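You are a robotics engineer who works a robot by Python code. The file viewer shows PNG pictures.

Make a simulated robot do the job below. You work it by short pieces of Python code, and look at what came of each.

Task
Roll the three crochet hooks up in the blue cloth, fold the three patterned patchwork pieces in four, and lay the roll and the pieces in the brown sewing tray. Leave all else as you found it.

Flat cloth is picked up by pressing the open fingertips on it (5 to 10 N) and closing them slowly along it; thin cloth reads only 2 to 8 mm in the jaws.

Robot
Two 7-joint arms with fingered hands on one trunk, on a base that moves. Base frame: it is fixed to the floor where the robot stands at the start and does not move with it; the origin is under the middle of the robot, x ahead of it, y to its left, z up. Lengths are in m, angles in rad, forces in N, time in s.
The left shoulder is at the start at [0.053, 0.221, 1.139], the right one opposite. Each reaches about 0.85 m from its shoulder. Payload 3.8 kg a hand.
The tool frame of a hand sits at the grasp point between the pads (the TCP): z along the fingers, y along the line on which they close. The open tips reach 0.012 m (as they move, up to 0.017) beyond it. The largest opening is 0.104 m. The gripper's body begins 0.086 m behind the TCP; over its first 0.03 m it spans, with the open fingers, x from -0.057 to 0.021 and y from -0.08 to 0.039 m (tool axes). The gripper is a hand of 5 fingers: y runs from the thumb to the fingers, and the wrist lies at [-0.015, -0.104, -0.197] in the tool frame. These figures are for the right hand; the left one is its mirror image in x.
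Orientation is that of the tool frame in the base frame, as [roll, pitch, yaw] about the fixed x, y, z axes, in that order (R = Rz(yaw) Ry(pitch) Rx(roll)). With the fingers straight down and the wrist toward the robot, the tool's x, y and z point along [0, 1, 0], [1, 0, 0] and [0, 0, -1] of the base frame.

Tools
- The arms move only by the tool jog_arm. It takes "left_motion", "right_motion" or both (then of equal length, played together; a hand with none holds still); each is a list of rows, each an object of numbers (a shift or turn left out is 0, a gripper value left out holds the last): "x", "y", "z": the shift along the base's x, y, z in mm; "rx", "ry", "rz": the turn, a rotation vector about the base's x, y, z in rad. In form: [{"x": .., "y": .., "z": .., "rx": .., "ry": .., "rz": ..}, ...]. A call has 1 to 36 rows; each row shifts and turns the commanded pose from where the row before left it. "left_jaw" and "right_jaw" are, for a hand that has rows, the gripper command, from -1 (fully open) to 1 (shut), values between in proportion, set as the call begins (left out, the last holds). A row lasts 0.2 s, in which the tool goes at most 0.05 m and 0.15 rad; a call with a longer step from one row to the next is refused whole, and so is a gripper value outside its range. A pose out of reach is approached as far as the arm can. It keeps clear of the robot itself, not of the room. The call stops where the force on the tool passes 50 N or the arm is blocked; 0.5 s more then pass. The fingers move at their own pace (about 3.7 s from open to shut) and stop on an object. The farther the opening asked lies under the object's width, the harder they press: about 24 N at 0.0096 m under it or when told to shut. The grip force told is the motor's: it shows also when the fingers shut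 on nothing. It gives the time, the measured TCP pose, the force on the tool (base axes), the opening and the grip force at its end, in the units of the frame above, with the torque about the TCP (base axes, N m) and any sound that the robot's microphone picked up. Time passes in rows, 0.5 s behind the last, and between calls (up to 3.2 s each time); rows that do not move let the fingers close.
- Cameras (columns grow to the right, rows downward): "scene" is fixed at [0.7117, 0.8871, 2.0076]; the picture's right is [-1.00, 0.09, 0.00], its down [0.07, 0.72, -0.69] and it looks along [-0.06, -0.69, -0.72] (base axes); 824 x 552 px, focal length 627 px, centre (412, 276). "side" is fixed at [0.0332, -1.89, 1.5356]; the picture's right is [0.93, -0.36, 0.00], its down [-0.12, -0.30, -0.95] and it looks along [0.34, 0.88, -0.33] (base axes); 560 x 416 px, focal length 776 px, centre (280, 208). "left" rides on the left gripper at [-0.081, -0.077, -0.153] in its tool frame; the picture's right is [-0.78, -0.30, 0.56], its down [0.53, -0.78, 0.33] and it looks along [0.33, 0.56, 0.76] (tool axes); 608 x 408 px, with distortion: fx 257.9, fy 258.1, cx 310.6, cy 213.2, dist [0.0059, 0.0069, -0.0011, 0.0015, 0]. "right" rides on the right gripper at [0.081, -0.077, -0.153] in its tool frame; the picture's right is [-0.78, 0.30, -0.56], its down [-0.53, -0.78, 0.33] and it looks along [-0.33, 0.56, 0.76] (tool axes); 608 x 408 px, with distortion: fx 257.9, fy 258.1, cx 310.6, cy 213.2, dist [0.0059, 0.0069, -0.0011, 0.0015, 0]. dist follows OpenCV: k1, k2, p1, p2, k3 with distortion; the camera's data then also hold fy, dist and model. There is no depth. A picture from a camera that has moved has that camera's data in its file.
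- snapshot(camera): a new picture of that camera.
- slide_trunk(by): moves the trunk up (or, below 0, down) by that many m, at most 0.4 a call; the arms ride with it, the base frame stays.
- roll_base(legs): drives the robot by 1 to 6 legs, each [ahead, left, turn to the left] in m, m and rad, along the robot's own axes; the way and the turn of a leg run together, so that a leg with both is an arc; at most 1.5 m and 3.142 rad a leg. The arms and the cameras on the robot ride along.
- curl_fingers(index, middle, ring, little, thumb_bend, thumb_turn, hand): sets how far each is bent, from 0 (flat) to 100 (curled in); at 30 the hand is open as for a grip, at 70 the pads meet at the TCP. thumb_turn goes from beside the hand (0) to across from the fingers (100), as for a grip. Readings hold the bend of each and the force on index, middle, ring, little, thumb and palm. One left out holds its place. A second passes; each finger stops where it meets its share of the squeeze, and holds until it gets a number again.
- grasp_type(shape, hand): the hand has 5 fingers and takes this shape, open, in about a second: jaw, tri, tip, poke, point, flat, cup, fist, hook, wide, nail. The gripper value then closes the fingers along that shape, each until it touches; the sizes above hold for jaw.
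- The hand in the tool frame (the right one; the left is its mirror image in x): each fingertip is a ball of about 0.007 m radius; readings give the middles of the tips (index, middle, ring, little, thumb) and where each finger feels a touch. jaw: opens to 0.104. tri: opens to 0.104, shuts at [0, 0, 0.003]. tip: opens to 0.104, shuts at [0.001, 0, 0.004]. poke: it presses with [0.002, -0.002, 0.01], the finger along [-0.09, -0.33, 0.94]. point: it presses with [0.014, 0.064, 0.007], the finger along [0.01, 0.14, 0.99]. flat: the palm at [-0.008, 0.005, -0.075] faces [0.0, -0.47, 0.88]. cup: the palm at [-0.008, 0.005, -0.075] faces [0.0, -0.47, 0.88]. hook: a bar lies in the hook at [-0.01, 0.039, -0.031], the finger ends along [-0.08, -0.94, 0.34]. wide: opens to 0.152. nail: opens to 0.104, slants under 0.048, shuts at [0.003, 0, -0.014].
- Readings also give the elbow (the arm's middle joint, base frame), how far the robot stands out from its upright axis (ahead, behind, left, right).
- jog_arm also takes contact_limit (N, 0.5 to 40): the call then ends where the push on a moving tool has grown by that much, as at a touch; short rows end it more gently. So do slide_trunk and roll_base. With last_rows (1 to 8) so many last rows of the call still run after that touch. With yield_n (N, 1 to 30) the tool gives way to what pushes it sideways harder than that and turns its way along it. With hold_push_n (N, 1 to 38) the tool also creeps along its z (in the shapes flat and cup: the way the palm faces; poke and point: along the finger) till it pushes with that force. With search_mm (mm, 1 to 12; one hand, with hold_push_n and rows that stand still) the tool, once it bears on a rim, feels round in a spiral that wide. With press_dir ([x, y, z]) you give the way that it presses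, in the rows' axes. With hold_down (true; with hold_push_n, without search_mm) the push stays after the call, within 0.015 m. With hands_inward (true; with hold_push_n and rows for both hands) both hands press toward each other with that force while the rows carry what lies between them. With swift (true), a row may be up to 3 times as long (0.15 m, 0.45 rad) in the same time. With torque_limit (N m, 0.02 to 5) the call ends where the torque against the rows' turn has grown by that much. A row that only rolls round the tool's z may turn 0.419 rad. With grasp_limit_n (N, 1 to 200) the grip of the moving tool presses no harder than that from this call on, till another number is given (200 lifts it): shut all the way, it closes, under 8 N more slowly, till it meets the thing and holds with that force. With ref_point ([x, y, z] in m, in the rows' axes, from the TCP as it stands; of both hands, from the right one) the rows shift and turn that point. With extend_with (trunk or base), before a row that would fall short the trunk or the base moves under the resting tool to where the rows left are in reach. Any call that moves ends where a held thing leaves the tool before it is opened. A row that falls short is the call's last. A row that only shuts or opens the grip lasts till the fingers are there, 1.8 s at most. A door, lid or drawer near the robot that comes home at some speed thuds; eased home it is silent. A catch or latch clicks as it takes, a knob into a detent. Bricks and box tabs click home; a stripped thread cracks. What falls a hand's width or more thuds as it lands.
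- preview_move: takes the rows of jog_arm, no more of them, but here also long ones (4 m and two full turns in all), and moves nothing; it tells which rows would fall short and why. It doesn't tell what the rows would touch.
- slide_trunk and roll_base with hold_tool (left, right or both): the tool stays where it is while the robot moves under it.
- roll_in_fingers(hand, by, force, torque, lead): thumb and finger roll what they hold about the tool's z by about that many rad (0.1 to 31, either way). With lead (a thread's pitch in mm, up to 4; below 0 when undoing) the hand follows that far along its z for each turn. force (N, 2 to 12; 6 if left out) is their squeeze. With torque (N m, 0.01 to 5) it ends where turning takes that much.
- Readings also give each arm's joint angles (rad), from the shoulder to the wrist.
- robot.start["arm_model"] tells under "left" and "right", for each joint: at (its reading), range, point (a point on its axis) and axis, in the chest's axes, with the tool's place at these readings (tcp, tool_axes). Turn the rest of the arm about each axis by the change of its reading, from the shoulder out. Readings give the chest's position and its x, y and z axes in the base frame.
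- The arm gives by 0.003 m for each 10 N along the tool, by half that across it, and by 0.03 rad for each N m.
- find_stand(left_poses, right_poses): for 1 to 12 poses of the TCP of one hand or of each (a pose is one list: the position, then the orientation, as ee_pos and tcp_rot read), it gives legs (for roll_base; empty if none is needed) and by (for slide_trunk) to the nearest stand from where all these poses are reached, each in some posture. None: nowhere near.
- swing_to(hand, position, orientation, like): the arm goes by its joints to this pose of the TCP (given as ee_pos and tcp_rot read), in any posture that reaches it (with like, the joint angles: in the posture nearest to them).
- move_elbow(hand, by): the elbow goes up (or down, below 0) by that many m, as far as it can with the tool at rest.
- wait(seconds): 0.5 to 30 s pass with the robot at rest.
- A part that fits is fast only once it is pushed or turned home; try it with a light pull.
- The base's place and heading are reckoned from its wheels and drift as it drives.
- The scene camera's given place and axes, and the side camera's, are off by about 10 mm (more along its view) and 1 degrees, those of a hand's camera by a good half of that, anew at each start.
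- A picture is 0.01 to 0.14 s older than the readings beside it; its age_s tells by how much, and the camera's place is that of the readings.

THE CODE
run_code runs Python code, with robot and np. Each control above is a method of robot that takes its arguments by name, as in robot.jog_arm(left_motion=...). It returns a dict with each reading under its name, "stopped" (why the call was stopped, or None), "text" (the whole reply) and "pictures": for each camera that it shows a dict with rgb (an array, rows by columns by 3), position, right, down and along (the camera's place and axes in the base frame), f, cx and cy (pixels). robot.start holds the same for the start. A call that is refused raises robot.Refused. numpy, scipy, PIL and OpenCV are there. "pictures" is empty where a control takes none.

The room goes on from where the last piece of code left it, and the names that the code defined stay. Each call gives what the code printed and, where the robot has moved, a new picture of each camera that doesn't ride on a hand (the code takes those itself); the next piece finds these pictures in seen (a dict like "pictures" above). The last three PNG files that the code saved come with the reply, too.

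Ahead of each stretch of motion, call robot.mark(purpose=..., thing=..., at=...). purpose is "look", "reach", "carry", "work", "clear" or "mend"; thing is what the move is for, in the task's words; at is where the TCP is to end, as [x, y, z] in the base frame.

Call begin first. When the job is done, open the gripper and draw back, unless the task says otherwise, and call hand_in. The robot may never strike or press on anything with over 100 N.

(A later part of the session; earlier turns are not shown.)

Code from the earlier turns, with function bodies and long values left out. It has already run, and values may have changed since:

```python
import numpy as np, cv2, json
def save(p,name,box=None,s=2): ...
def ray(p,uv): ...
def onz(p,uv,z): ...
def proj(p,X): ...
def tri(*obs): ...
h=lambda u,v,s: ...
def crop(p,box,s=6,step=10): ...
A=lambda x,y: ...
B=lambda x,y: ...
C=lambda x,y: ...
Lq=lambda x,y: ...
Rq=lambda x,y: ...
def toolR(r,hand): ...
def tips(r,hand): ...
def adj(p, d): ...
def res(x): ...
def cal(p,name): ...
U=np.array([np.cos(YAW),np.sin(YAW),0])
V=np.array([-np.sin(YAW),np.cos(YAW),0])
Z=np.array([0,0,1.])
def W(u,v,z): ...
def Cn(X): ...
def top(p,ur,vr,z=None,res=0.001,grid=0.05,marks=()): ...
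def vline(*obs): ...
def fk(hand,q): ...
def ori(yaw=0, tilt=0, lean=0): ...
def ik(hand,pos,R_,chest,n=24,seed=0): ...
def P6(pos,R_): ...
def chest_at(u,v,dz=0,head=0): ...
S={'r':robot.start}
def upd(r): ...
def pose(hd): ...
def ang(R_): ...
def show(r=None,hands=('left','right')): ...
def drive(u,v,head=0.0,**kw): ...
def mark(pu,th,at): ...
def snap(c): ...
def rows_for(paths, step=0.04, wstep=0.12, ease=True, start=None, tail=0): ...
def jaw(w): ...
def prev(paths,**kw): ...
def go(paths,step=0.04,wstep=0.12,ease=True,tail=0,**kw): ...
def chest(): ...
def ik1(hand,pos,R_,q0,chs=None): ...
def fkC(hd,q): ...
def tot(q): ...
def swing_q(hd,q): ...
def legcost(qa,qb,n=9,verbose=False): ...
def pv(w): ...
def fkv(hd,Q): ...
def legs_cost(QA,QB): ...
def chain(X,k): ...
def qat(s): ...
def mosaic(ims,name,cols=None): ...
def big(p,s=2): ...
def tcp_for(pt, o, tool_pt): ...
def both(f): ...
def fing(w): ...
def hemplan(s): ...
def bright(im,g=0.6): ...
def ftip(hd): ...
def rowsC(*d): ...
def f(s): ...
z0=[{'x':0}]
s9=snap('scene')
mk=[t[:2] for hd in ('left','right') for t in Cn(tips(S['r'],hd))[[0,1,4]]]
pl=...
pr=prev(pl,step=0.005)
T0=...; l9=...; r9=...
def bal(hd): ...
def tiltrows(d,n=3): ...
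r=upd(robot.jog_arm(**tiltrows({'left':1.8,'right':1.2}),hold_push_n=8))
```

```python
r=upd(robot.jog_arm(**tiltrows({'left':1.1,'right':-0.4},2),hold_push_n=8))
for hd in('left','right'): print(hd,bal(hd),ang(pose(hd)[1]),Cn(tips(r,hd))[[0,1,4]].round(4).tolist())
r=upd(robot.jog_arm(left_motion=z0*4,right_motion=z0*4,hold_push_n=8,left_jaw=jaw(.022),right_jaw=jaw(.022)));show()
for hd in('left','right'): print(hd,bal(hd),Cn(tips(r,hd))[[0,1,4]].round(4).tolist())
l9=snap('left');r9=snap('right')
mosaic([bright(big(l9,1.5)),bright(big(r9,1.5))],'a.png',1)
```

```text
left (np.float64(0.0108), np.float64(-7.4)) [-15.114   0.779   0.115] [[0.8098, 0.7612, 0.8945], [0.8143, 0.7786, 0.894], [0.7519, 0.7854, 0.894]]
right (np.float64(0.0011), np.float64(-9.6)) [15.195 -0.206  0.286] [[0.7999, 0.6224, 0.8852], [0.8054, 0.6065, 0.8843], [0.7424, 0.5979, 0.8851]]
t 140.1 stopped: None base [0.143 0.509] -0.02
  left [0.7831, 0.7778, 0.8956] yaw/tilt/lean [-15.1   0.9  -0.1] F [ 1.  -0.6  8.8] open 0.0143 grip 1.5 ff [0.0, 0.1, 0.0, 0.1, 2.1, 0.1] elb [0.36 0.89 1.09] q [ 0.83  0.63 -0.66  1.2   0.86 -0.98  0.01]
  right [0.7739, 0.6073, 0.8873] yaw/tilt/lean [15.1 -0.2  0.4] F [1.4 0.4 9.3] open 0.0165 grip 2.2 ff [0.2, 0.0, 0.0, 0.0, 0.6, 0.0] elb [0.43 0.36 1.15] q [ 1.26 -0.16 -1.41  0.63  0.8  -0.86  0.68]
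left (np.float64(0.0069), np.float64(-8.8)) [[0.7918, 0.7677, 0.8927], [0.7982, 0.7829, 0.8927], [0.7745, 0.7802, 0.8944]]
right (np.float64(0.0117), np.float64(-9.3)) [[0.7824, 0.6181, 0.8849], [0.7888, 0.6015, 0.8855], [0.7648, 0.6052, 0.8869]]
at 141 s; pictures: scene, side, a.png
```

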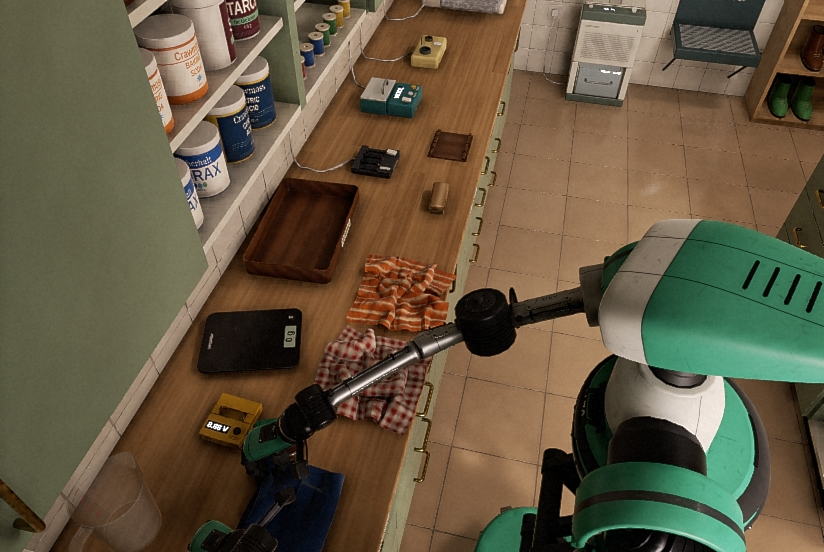

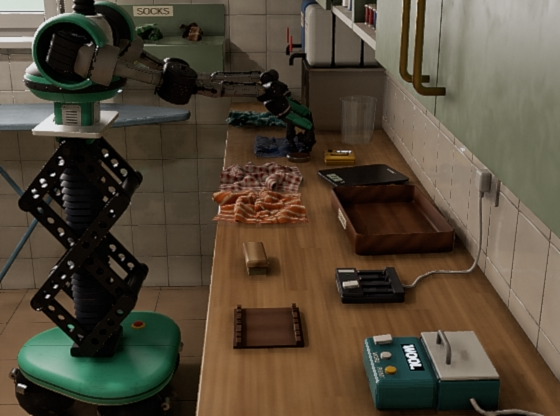

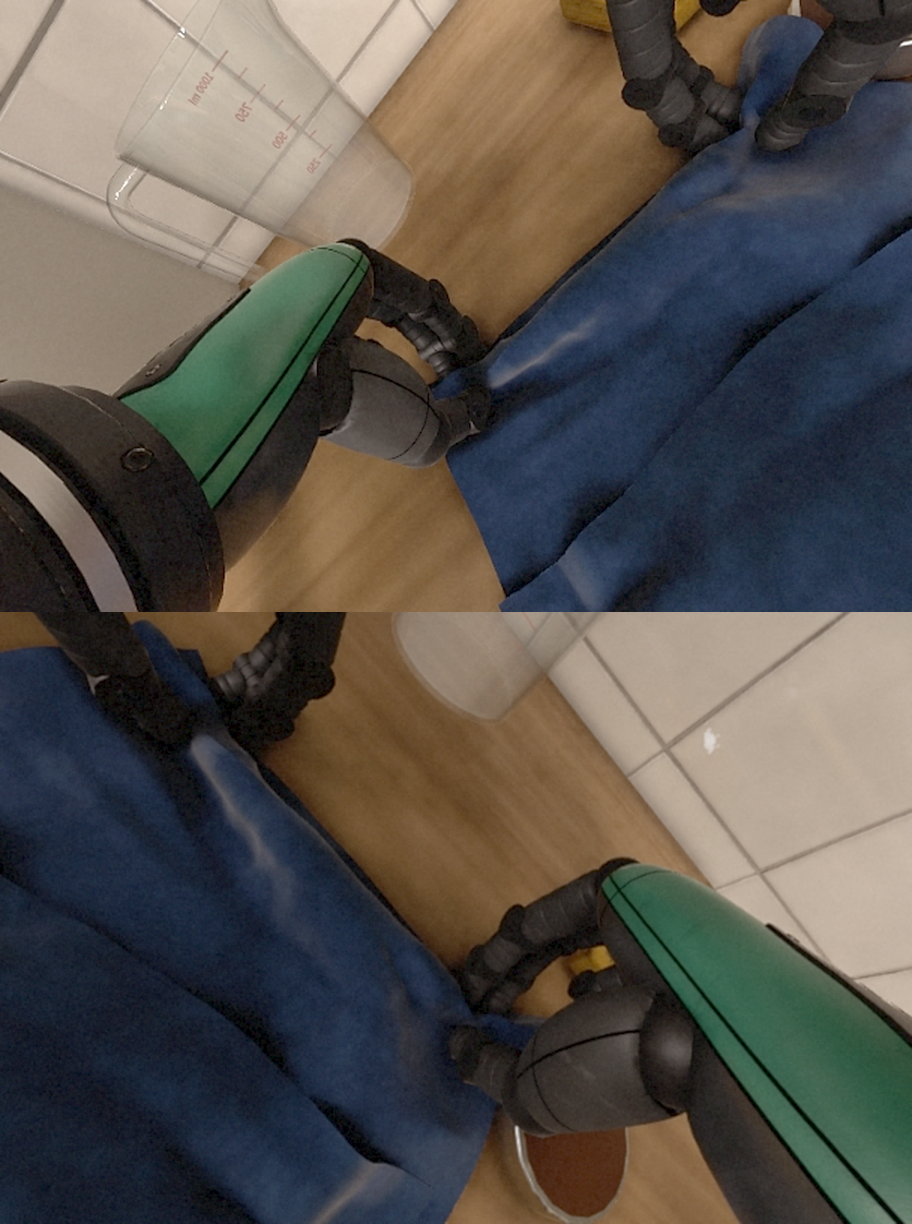

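```python
r=upd(robot.jog_arm(left_motion=z0*4,right_motion=z0*4,hold_push_n=6,left_jaw=1,right_jaw=1));show()
mark('work','blue cloth',(.635,.608,.935))
def f(s):
    v=0.6925+s*0.085;dz=0.004*s;du=0.003*s
    return [((0.77+du,v,0.925+dz),(-15*s,4,0)),((0.735+du,v,0.96+dz),(-15*s,12,0)),((0.685+du,v,0.967+dz),(-14*s,22,0)),((0.64+du,v,0.945+dz),(-13*s,30,0))]
go(both(f),step=0.018);show()
l9=snap('left');r9=snap('right')
mosaic([bright(big(l9,1.5)),bright(big(r9,1.5))],'a.png',1)
mosaic([bright(crop(seen_,b,s_,20)) for seen_,b,s_ in ((snap('scene'),(230,400,430,552),4),(snap('side'),(200,110,340,190),6))],'b.png')
```

```text
t 142.1 stopped: None base [0.143 0.509] -0.02
  left [0.7835, 0.7775, 0.8964] yaw/tilt/lean [-15.1   0.7  -0.1] F [ 0.8 -0.7  6.4] open 0.0062 grip 15.4 ff [0.5, 0.0, 0.0, 0.0, 0.0, 0.0] elb [0.36 0.89 1.09] q [ 0.83  0.63 -0.66  1.2   0.86 -0.99  0.01]
  right [0.7746, 0.6063, 0.8884] yaw/tilt/lean [15.1 -0.3  0.4] F [ 1.4 -0.3  7.2] open 0.0051 grip 14.6 ff [0.2, 0.1, 0.0, 0.1, 0.1, 0.1] elb [0.43 0.36 1.15] q [ 1.26 -0.15 -1.41  0.64  0.8  -0.87  0.68]
t 145.0 stopped: None base [0.143 0.509] -0.02
  left [0.6416, 0.7786, 0.9445] yaw/tilt/lean [-13.3  29.4   0. ] F [-0.2 -2.2  0. ] open 0.0022 grip 14.9 ff [0.1, 0.0, 0.0, 0.1, 0.1, 0.1] elb [0.17 0.98 1.09] q [-0.19  1.01 -0.1   2.11  0.33 -0.49  0.65]
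  right [0.6359, 0.6082, 0.9358] yaw/tilt/lean [12.8 29.2 -0.1] F [ 0.1  1.7 -0.5] open 0.0027 grip 15.4 ff [0.0, 0.0, 0.1, 0.0, 0.1, 0.0] elb [0.41 0.23 1.11] q [ 1.14  0.3  -1.66  1.78 -0.11 -1.27  1.57]
at 145 s; pictures: scene, side, a.png, b.png
```

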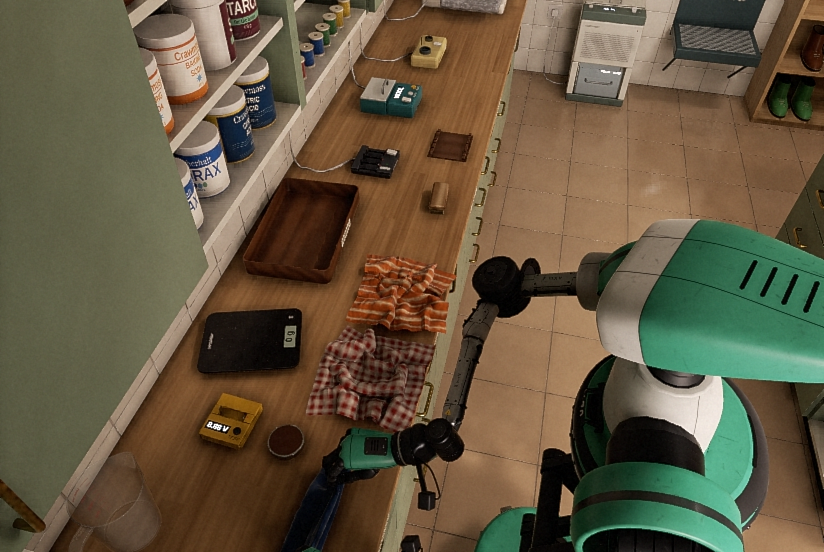

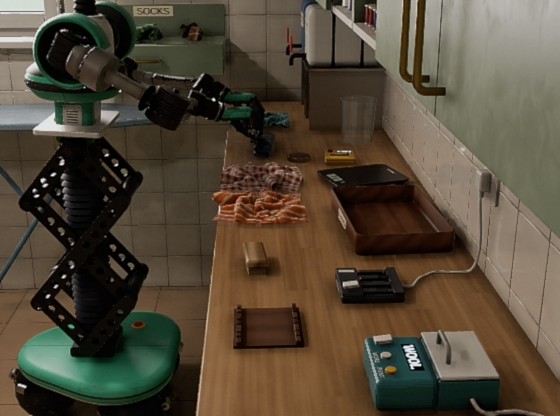

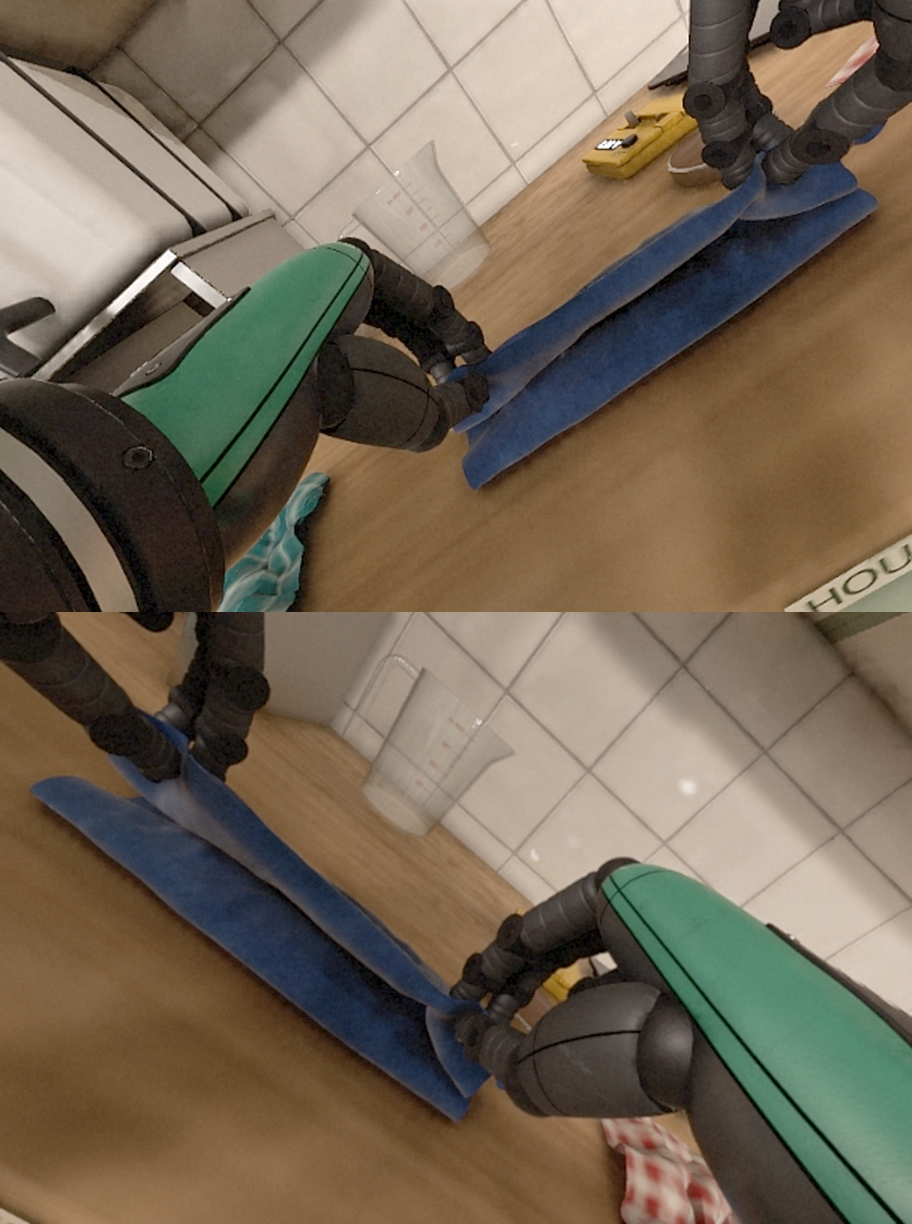

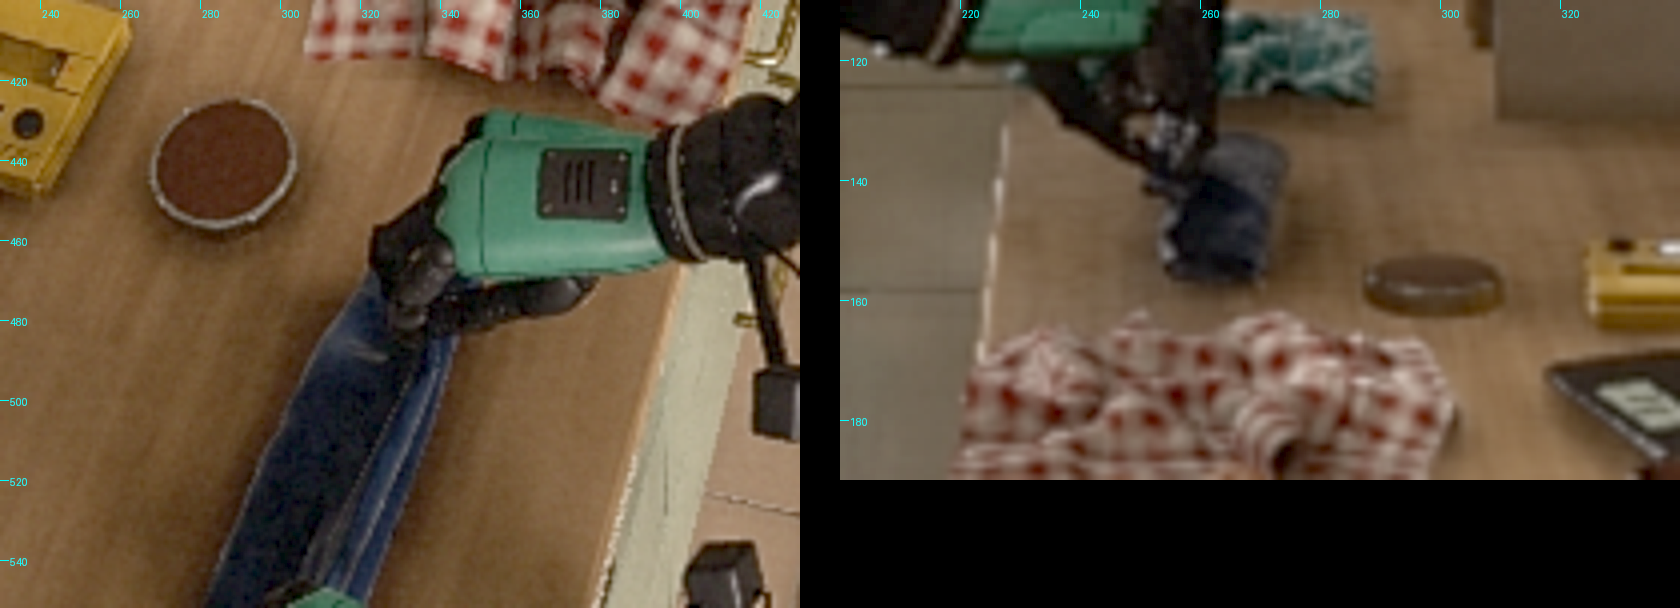

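```python
mark('work','blue cloth',(.603,.609,.903))
def f(s):
    v=0.6935+s*0.084;dz=0.003*s;du=0.001*s
    return [((0.618+du,v,0.922+dz),(-13*s,33,0)),((0.602+du,v,0.905+dz),(-13*s,35,0))]
go(both(f),step=0.012);show()
lA=snap('left');rA=snap('right');sA=snap('scene');dA=snap('side')
mark('clear','blue cloth',(.555,.609,.93))
def f(s):
    v=0.6935+s*0.084;dz=0.003*s
    return [((0.585,v,0.908+dz),(-13*s,33,0)),((0.56,v,0.912+dz),(-13*s,30,0)),((0.55,v,0.935+dz),(-13*s,25,0))]
go(both(f),step=0.009,left_jaw=jaw(.036),right_jaw=jaw(.036));show()
l9=snap('left');r9=snap('right')
mosaic([bright(big(p,1.2)) for p in (lA,rA,l9,r9)],'a.png',2)
mosaic([bright(crop(seen_,b,s_,20)) for seen_,b,s_ in ((sA,(260,430,430,552),4),(dA,(210,110,320,190),6),(snap('scene'),(260,430,430,552),4),(snap('side'),(210,110,320,190),6))],'b.png',2)
```

```text
t 146.8 stopped: None base [0.143 0.509] -0.02
  left [0.6033, 0.7776, 0.9077] yaw/tilt/lean [-12.7  34.9  -0.2] F [-0.4 -1.1  0. ] open 0.0024 grip 15.0 ff [0.0, 0.0, 0.1, 0.0, 0.1, 0.0] elb [0.11 0.94 1.05] q [-0.44  0.8   0.02  2.13  0.11 -0.3   0.63]
  right [0.6013, 0.6087, 0.9013] yaw/tilt/lean [12.9 34.9  0. ] F [-0.1  0.8 -0.8] open 0.0027 grip 15.2 ff [0.1, 0.0, 0.1, 0.1, 0.0, 0.0] elb [0.4  0.23 1.08] q [ 1.04  0.29 -1.77  1.8  -0.35 -1.33  1.7 ]
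t 149.5 stopped: None base [0.143 0.509] -0.02
  left [0.5503, 0.7775, 0.9376] yaw/tilt/lean [-13.2  25.4   0.2] F [-0.3 -0.6 -0.2] open 0.0373 grip 0.0 ff [0.0, 0.0, 0.0, 0.0, 0.1, 0.0] elb [0.09 0.98 1.11] q [-0.71  0.99  0.25  2.37  0.26 -0.51  0.7 ]
  right [0.5499, 0.6099, 0.9324] yaw/tilt/lean [13.  25.3 -0.1] F [ 0.2 -0.3 -0.8] open 0.0373 grip 0.1 ff [0.0, 0.1, 0.1, 0.0, 0.0, 0.0] elb [0.4  0.23 1.09] q [ 1.06  0.3  -1.69  2.   -0.12 -1.49  1.55]
at 149 s; pictures: scene, side, a.png, b.png
```

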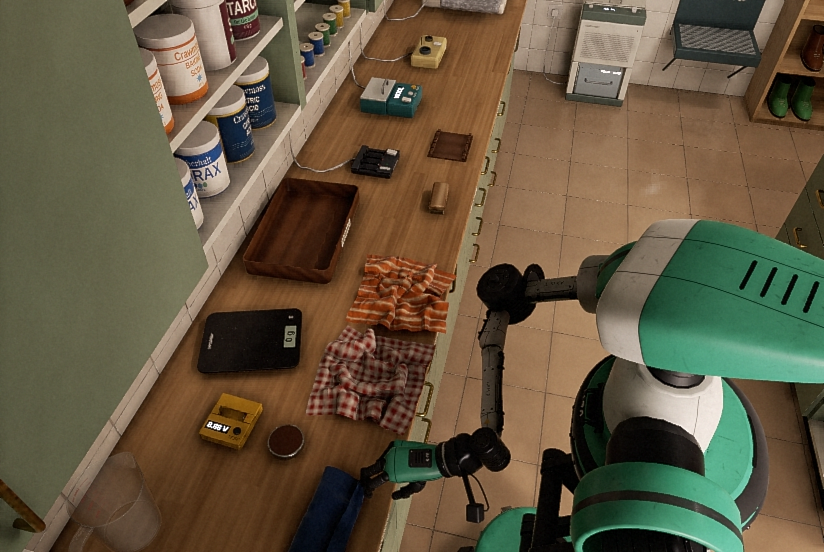

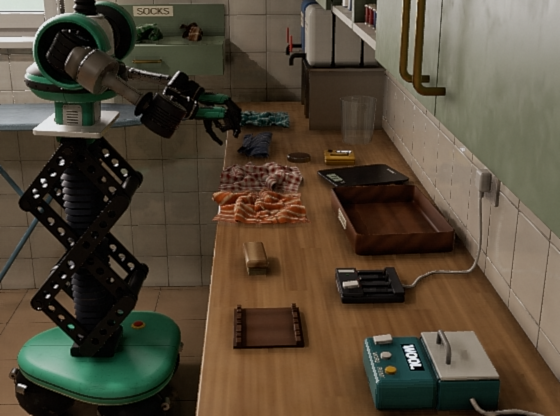

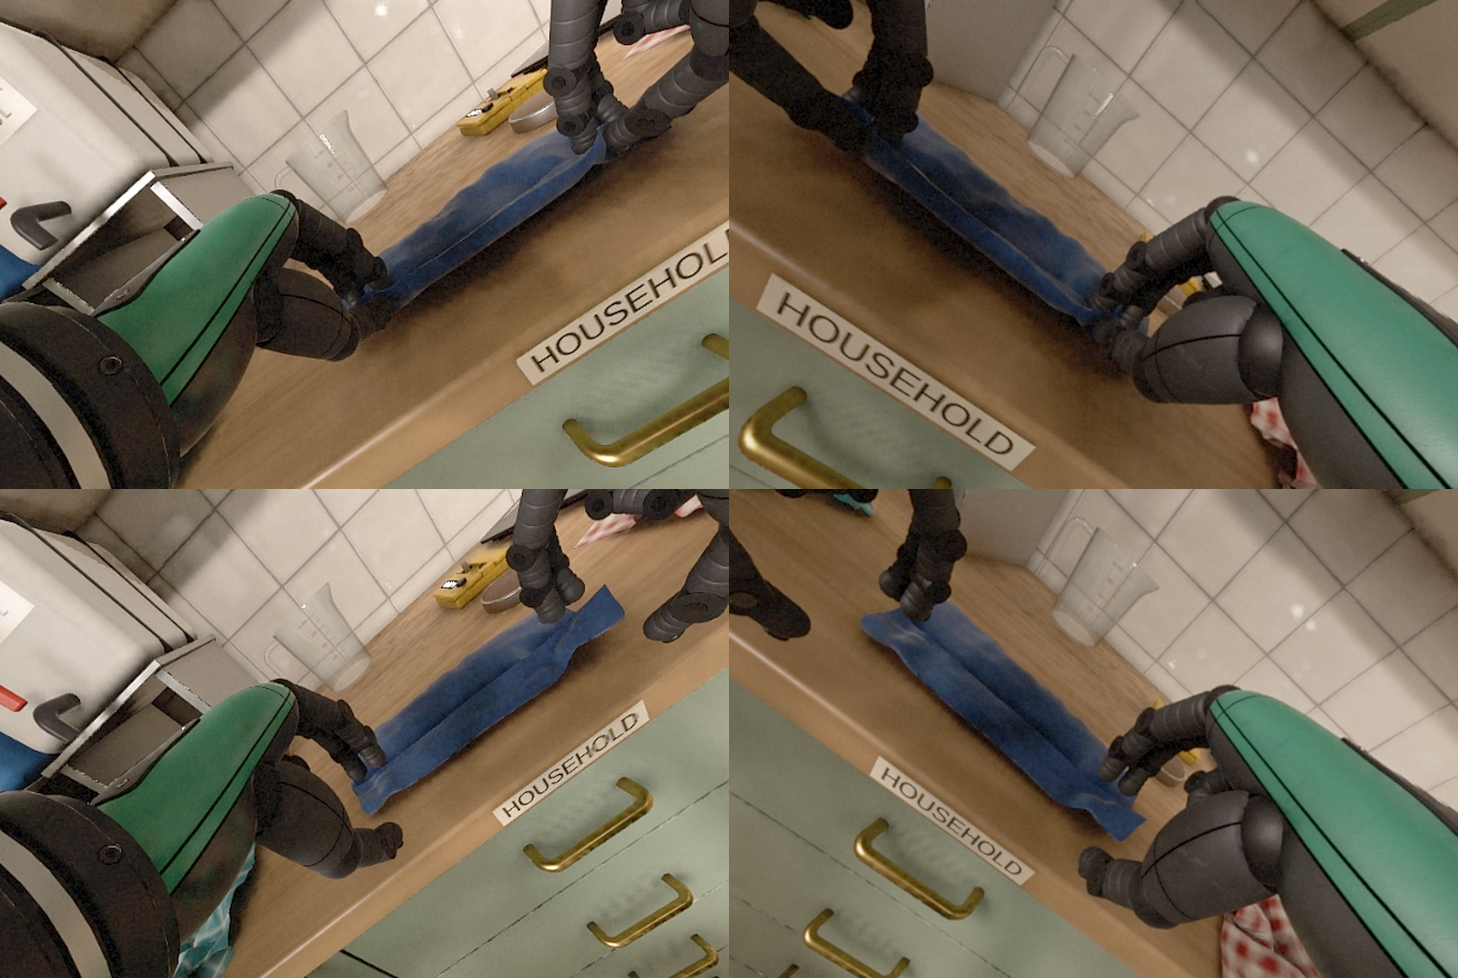

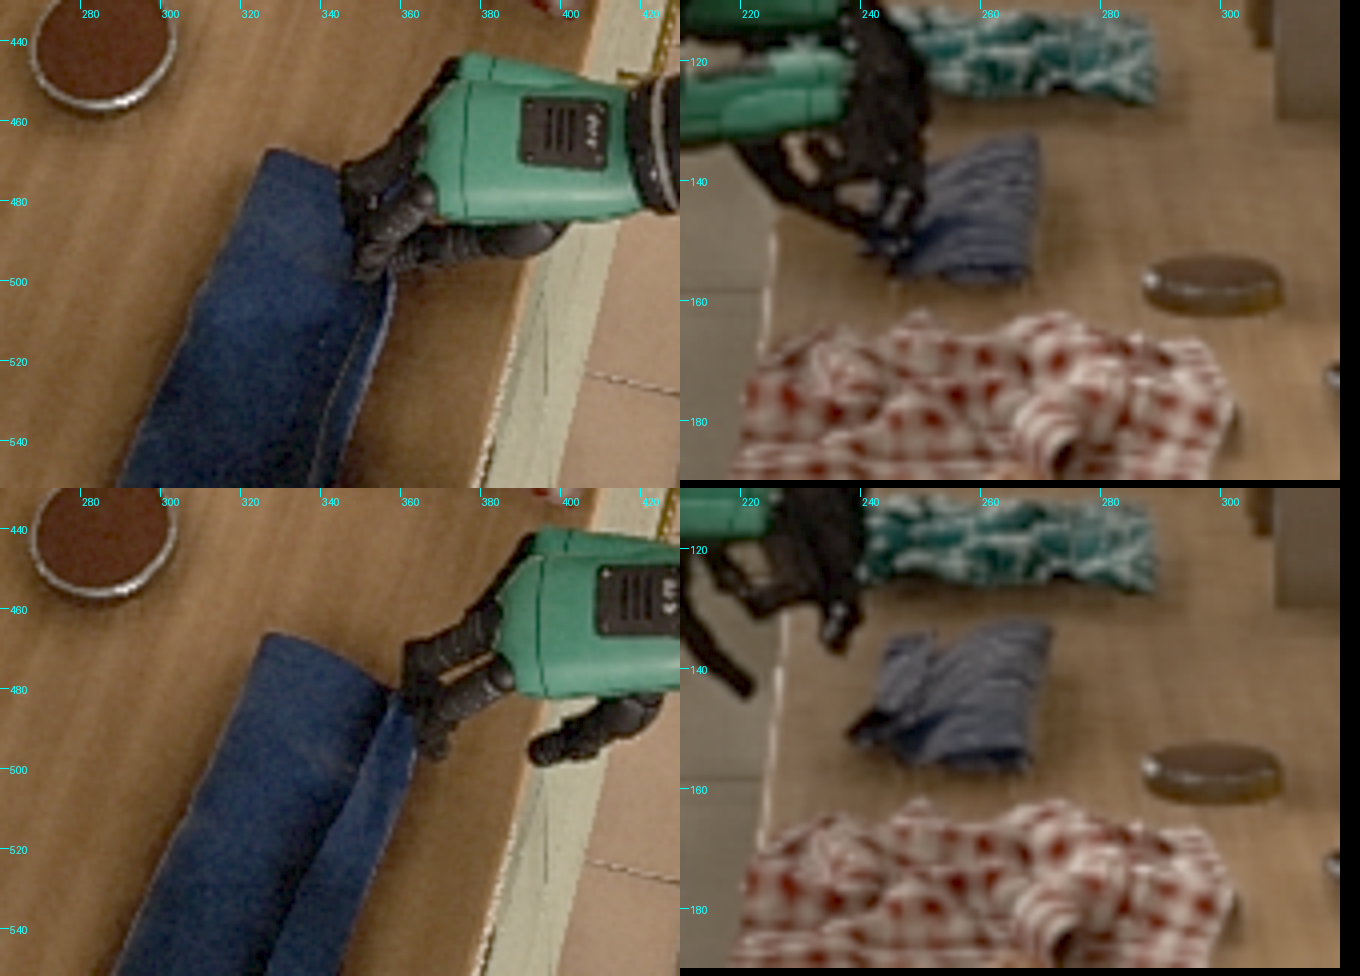

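```python
mosaic([bright(crop(l9,(270,50,540,300),3,20)),bright(crop(r9,(90,70,370,320),3,20))],'a.png')
def stereo(pa,pb,ur,vr,zr=(0.876,0.94),res=0.001,dz=0.001,win=9):
    zs=np.arange(zr[0],zr[1],dz);sc=[]
    def hp(p,z):
        us=np.arange(ur[1],ur[0],-res)-res/2;vs=np.arange(vr[1],vr[0],-res)-res/2
        UU,VV=np.meshgrid(us,vs,indexing='ij');X=UU[...,None]*U+VV[...,None]*V+z*Z
        uv=proj(p,X.reshape(-1,3)).reshape(len(us),len(vs),2).astype(np.float32)-0.5
        return cv2.remap(np.log(p['rgb'].astype(np.float32).mean(2)+6),uv[...,0],uv[...,1],cv2.INTER_LINEAR)
    bl=lambda a:cv2.GaussianBlur(a,(0,0),win/3)
    for z in zs:
        a=hp(pa,z);b=hp(pb,z);ma,mb=bl(a),bl(b)
        sc.append(bl((bl(a*b)-ma*mb)/np.sqrt((bl(a*a)-ma*ma+1e-4)*(bl(b*b)-mb*mb+1e-4))))
    sc=np.array(sc);return zs[sc.argmax(0)],sc.max(0)
s9=snap('scene')
mosaic([bright(top(p,(0.54,0.74),(0.52,0.86),z=0.9,res=0.0006,grid=0.02)) for p in (l9,r9,s9)],'b.png')
```

```text
at 149 s; pictures: a.png, b.png
```

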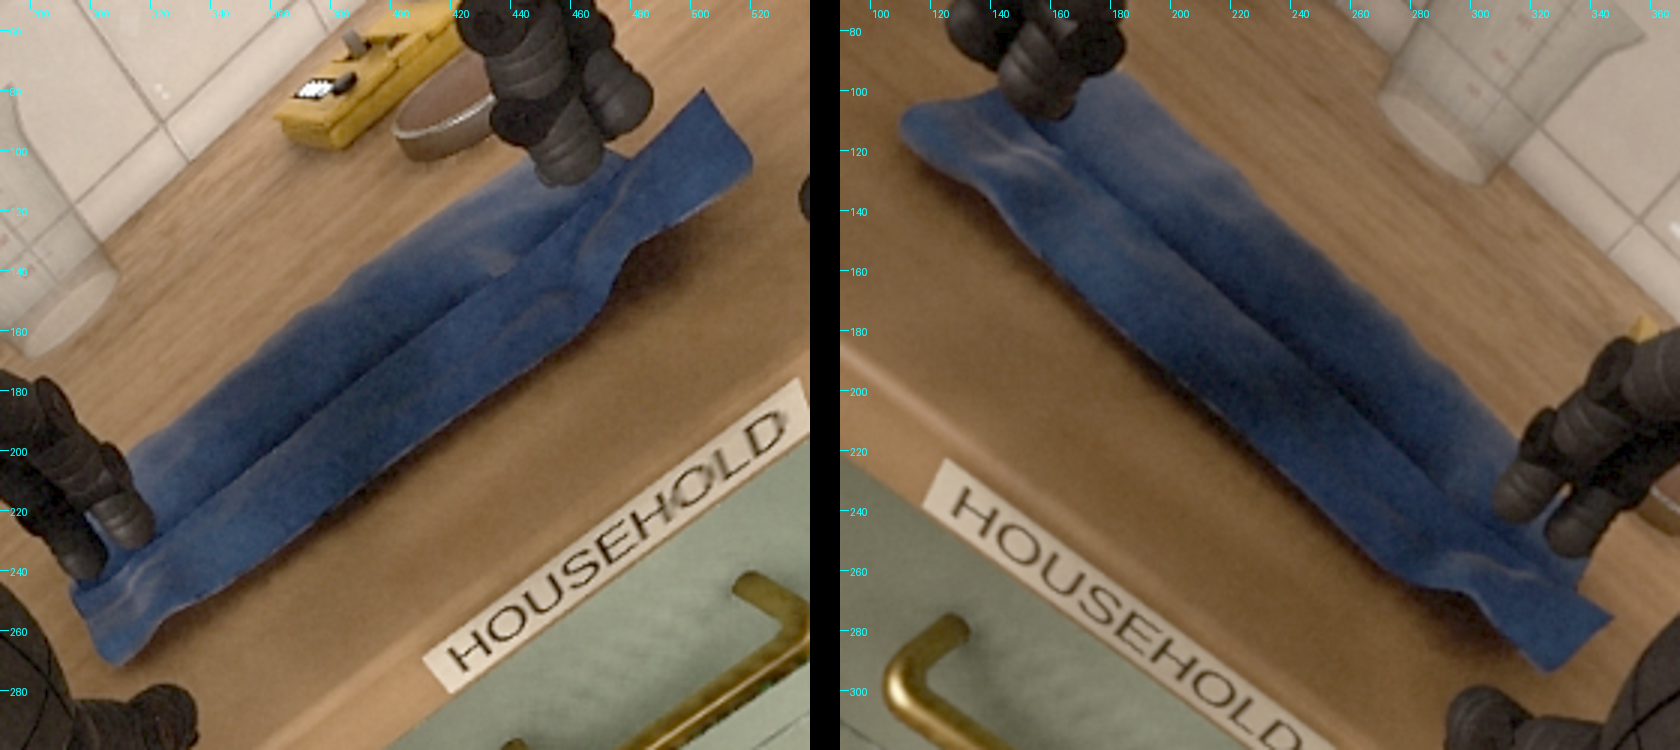

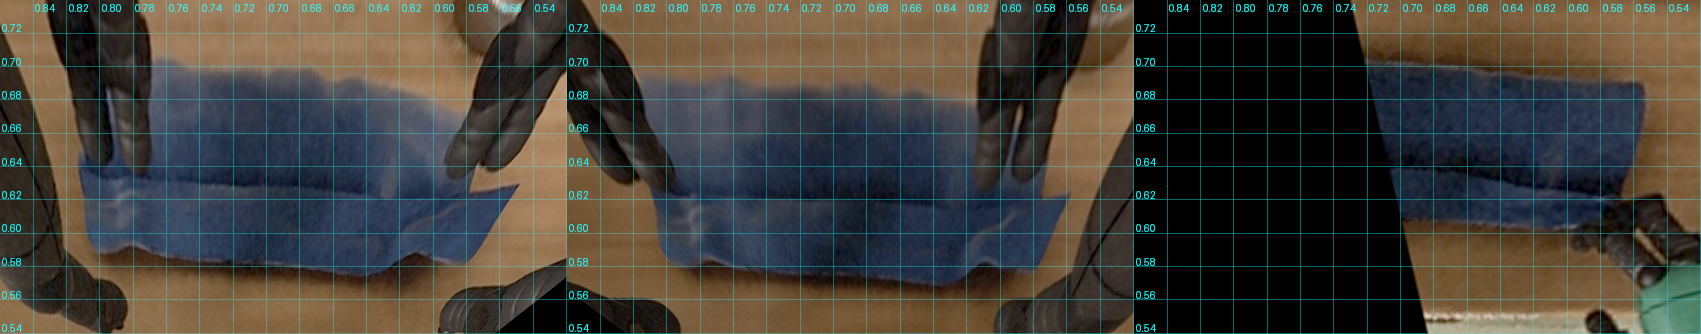

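```python
mark('work','blue cloth',(.53,.612,.895))
def f(s):
    v=0.6945+s*0.083;dz=0.003*s;du=0.004*s;o=(-16*s,0,0)
    P=lambda u,z,o_=o:(tcp_for((u+du,v,z+dz),o_,fing(.037)),o_)
    return [P(0.615,0.945,(-15*s,10,0)),P(0.631,0.925),P(0.628,0.911)]
go(both(f),step=0.02);show()
lA=snap('left');rA=snap('right')
def f(s):
    v=0.6945+s*0.083;dz=0.003*s;du=0.004*s;o=(-16*s,0,0)
    P=lambda u,z,o_=o:(tcp_for((u+du,v,z+dz),o_,fing(.037)),o_)
    return [P(0.615,0.903),P(0.60,0.897),P(0.58,0.893),P(0.556,0.892)]
go(both(f),step=0.009);show()
l9=snap('left');r9=snap('right')
mosaic([bright(big(p,1.2)) for p in (lA,rA,l9,r9)],'a.png',2)
mosaic([bright(crop(seen_,b,s_,20)) for seen_,b,s_ in ((snap('scene'),(260,430,430,552),4),(snap('side'),(210,110,320,190),6))],'b.png',2)
```

```text
t 151.3 stopped: None base [0.143 0.509] -0.02
  left [0.6069, 0.7839, 0.9175] yaw/tilt/lean [-16.   -0.2  -0.2] F [ 0.2 -0.7 -0.1] open 0.0373 grip 0.1 ff [0.0, 0.0, 0.1, 0.1, 0.0, 0.0] elb [0.23 0.99 1.12] q [ 0.24  1.14 -0.41  2.03  0.88 -0.99  0.39]
  right [0.5992, 0.6046, 0.9118] yaw/tilt/lean [16.1 -0.4  0. ] F [ 0.1  0.  -0.1] open 0.0373 grip 0.0 ff [0.0, 0.1, 0.0, 0.0, 0.0, 0.0] elb [0.42 0.24 1.12] q [ 1.15  0.25 -1.48  1.69  0.53 -1.32  1.18]
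t 153.8 stopped: None base [0.143 0.509] -0.02
  left [0.5355, 0.7847, 0.8998] yaw/tilt/lean [-15.7  -0.    0.1] F [ 0.2 -0.6 -0.5] open 0.0373 grip 0.0 ff [0.1, 0.0, 0.0, 0.1, 0.0, 0.0] elb [0.2  1.02 1.2 ] q [-0.17  1.47 -0.26  2.26  0.74 -0.74  0.73]
  right [0.528, 0.6037, 0.8924] yaw/tilt/lean [15.9  0.2 -0.1] F [ 0.3 -0.4 -0.2] open 0.0373 grip 0.1 ff [0.1, 0.0, 0.1, 0.0, 0.0, 0.1] elb [0.41 0.23 1.1 ] q [ 1.08  0.29 -1.56  1.89  0.4  -1.43  1.33]
at 154 s; pictures: scene, side, a.png, b.png
```

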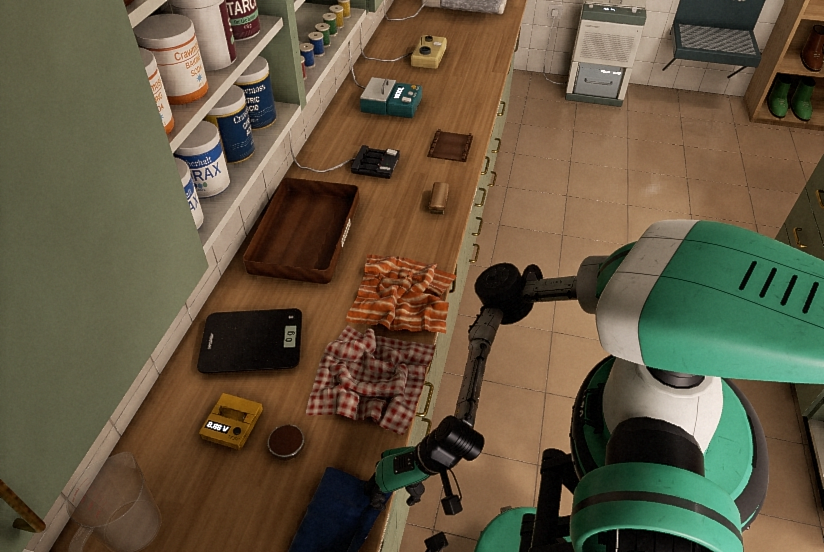

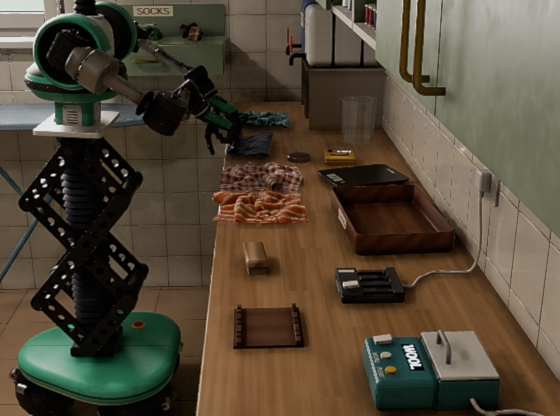

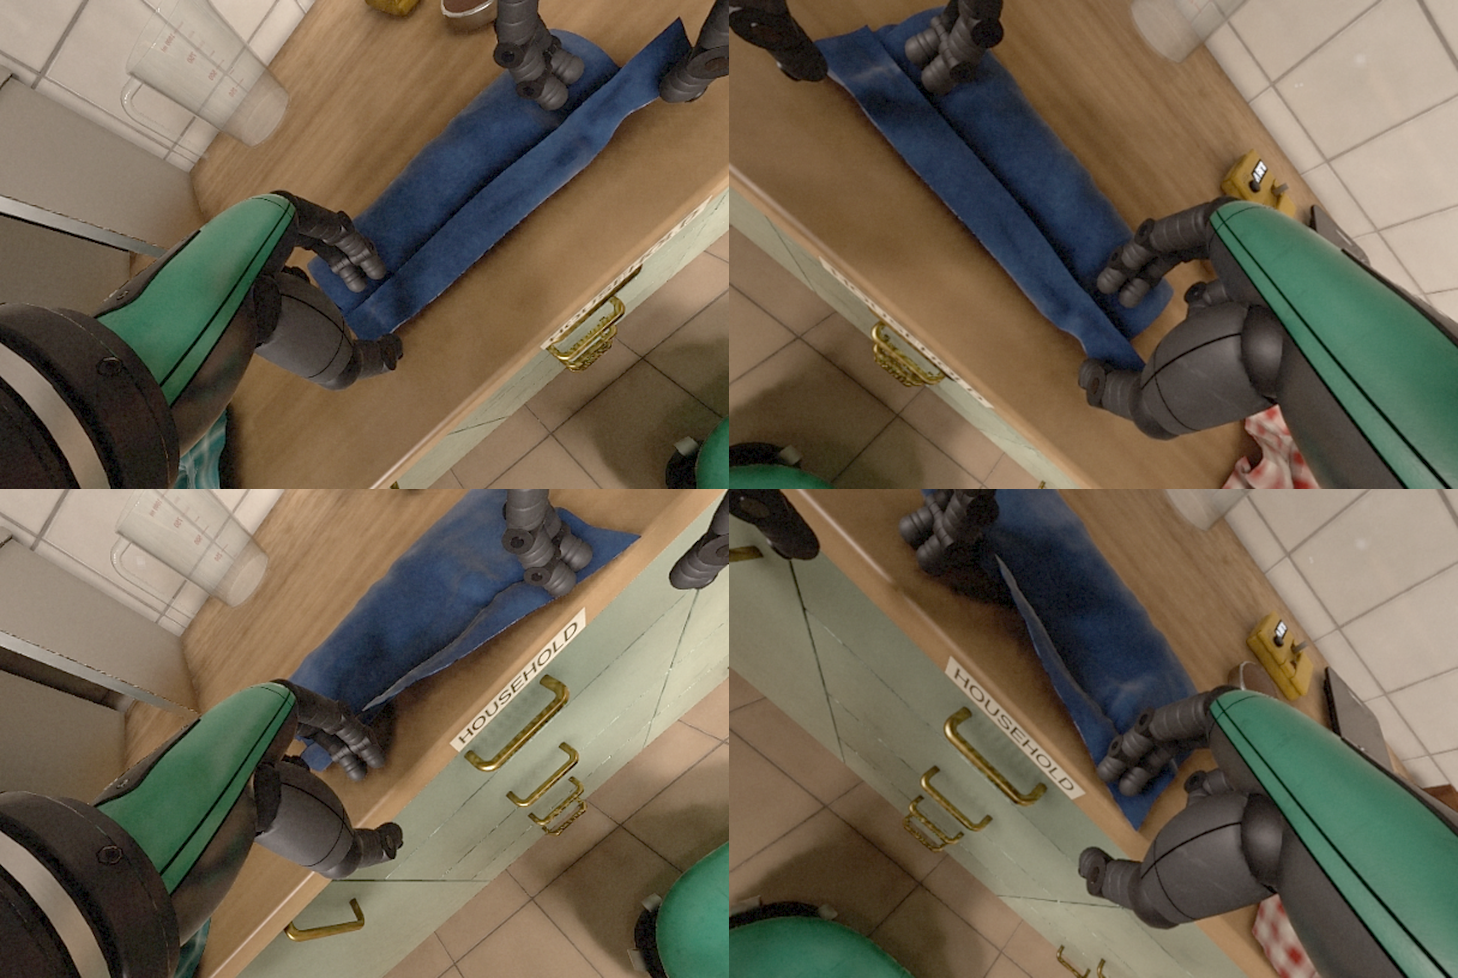

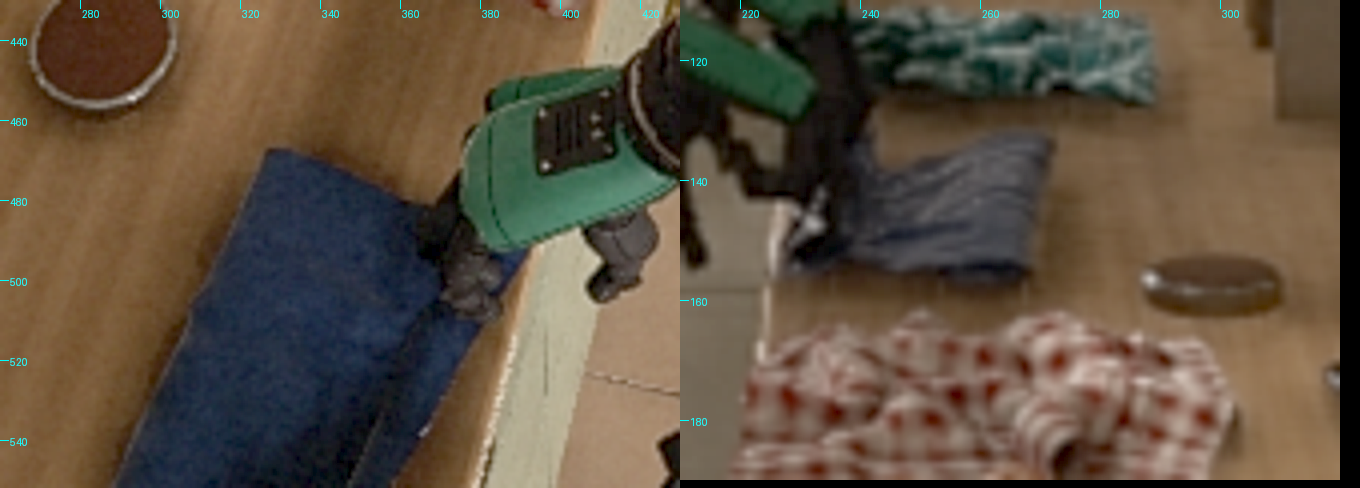

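```python
mosaic([bright(crop(l9,(220,0,550,280),3,20),0.5),bright(crop(r9,(120,0,420,300),3,20),0.5)],'a.png')
```

```text
at 154 s; pictures: a.png
```

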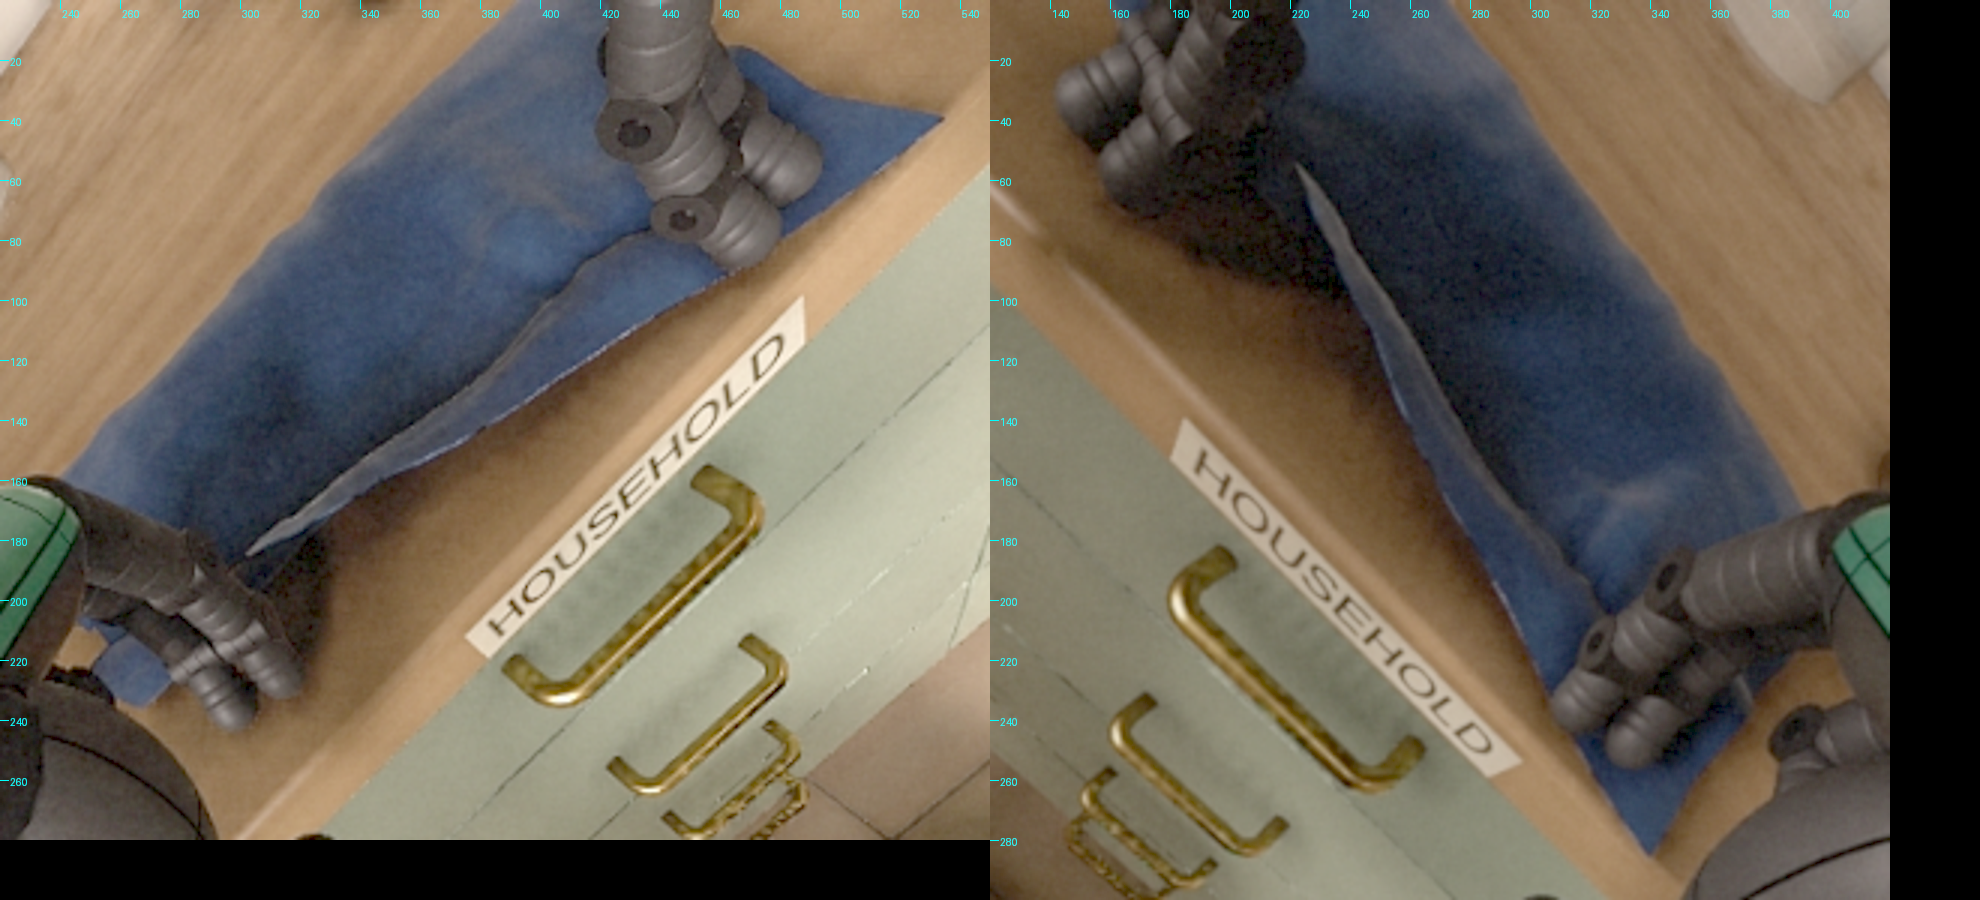

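```python
def curve3(pa,ca,pb,cb,n=8):
    ca=np.array(ca,float);cb=np.array(cb,float);out=[]
    db=np.array([np.interp(np.linspace(0,len(cb)-1,80),np.arange(len(cb)),cb[:,k]) for k in (0,1)]).T
    for a in ca:
        rr=[tri((pa,a),(pb,b)) for b in db];k=np.argmin([x[1][0] for x in rr]);out.append((Cn(rr[k][0]).round(3).tolist(),rr[k][1][0],k))
    return out
for o in curve3(l9,[(533,39),(460,91),(400,131),(370,148),(345,158),(320,174),(302,184)],r9,[(340,285),(305,232),(285,190),(270,160),(252,122),(240,95),(230,75),(222,55)]): print(o)
print(Cn(tri((l9,(533,39)),(r9,(340,285)))[0]))
```

```text
([0.494, 0.647, 0.962], 0.0, np.int64(13))
([0.524, 0.652, 0.928], 0.0, np.int64(19))
([0.552, 0.678, 0.906], 0.0, np.int64(33))
([0.551, 0.701, 0.919], 0.0, np.int64(45))
([0.533, 0.719, 0.95], 0.0, np.int64(74))
([0.556, 0.736, 0.932], 0.0004, np.int64(79))
([0.585, 0.753, 0.907], 0.0017, np.int64(79))
[0.545 0.575 0.877]
at 154 s; pictures: none, as the robot has not moved
```

```python
mark('mend','blue cloth',(.54,.80,.897))
P=lambda u,v,z,o:(tcp_for((u,v,z),o,fing(.037)),o)
w=[P(0.565,0.775,0.93,(-20,4,0)),P(0.60,0.755,0.94,(-25,8,0)),P(0.62,0.745,0.925,(-27,8,0)),P(0.619,0.745,0.908,(-27,8,0))]
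w2=[P(0.602,0.752,0.898,(-26,4,0)),P(0.586,0.772,0.8945,(-23,0,0)),P(0.57,0.797,0.8935,(-20,0,0))]
pr=prev({'left':w+w2},step=0.012)
if 'every row' in pr['text']:
    go({'left':w},step=0.02);lA=snap('left');rA=snap('right');show()
    go({'left':w2},step=0.009);show()
    l9=snap('left');r9=snap('right')
    mosaic([bright(big(p,1.2),0.5) for p in (lA,rA,l9,r9)],'a.png',2)
```

```text
18 rows: every row is in reach
left fingertips at the last pose, as now bent (base frame): [[0.788, 0.568, 0.894], [0.799, 0.582, 0.894], [0.784, 0.614, 0.953], [0.79, 0.623, 0.96], [0.754, 0.606, 0.895]]
t 156.5 stopped: None base [0.143 0.509] -0.02
  left [0.5957, 0.757, 0.9087] yaw/tilt/lean [-26.9   8.    0.1] F [-0.1 -0.6 -0.2] open 0.0373 grip 0.1 ff [0.0, 0.0, 0.0, 0.0, 0.1, 0.1] elb [0.21 1.   1.13] q [ 0.08  1.18 -0.35  2.09  0.91 -0.73  0.24]
  right [0.5283, 0.6038, 0.8924] yaw/tilt/lean [15.9  0.2 -0.1] F [ 0.3 -0.1  0. ] open 0.0373 grip 0.0 ff [0.0, 0.1, 0.0, 0.1, 0.0, 0.0] elb [0.41 0.23 1.1 ] q [ 1.08  0.29 -1.56  1.89  0.4  -1.43  1.33]
t 158.9 stopped: None base [0.143 0.509] -0.02
  left [0.546, 0.8051, 0.8969] yaw/tilt/lean [-20.3   0.3  -0.1] F [ 0.3 -0.9 -0.2] open 0.037 grip 0.0 ff [0.1, 0.1, 0.0, 0.1, 0.0, 0.1] elb [0.2  1.02 1.22] q [-0.22  1.52 -0.21  2.17  0.91 -0.61  0.54]
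  right [0.5283, 0.6038, 0.8924] yaw/tilt/lean [15.9  0.2 -0.1] F [-0.1 -0.   0. ] open 0.0373 grip 0.0 ff [0.0, 0.0, 0.0, 0.0, 0.0, 0.0] elb [0.41 0.23 1.1 ] q [ 1.08  0.29 -1.56  1.89  0.4  -1.43  1.33]
at 159 s; pictures: scene, side, a.png
```

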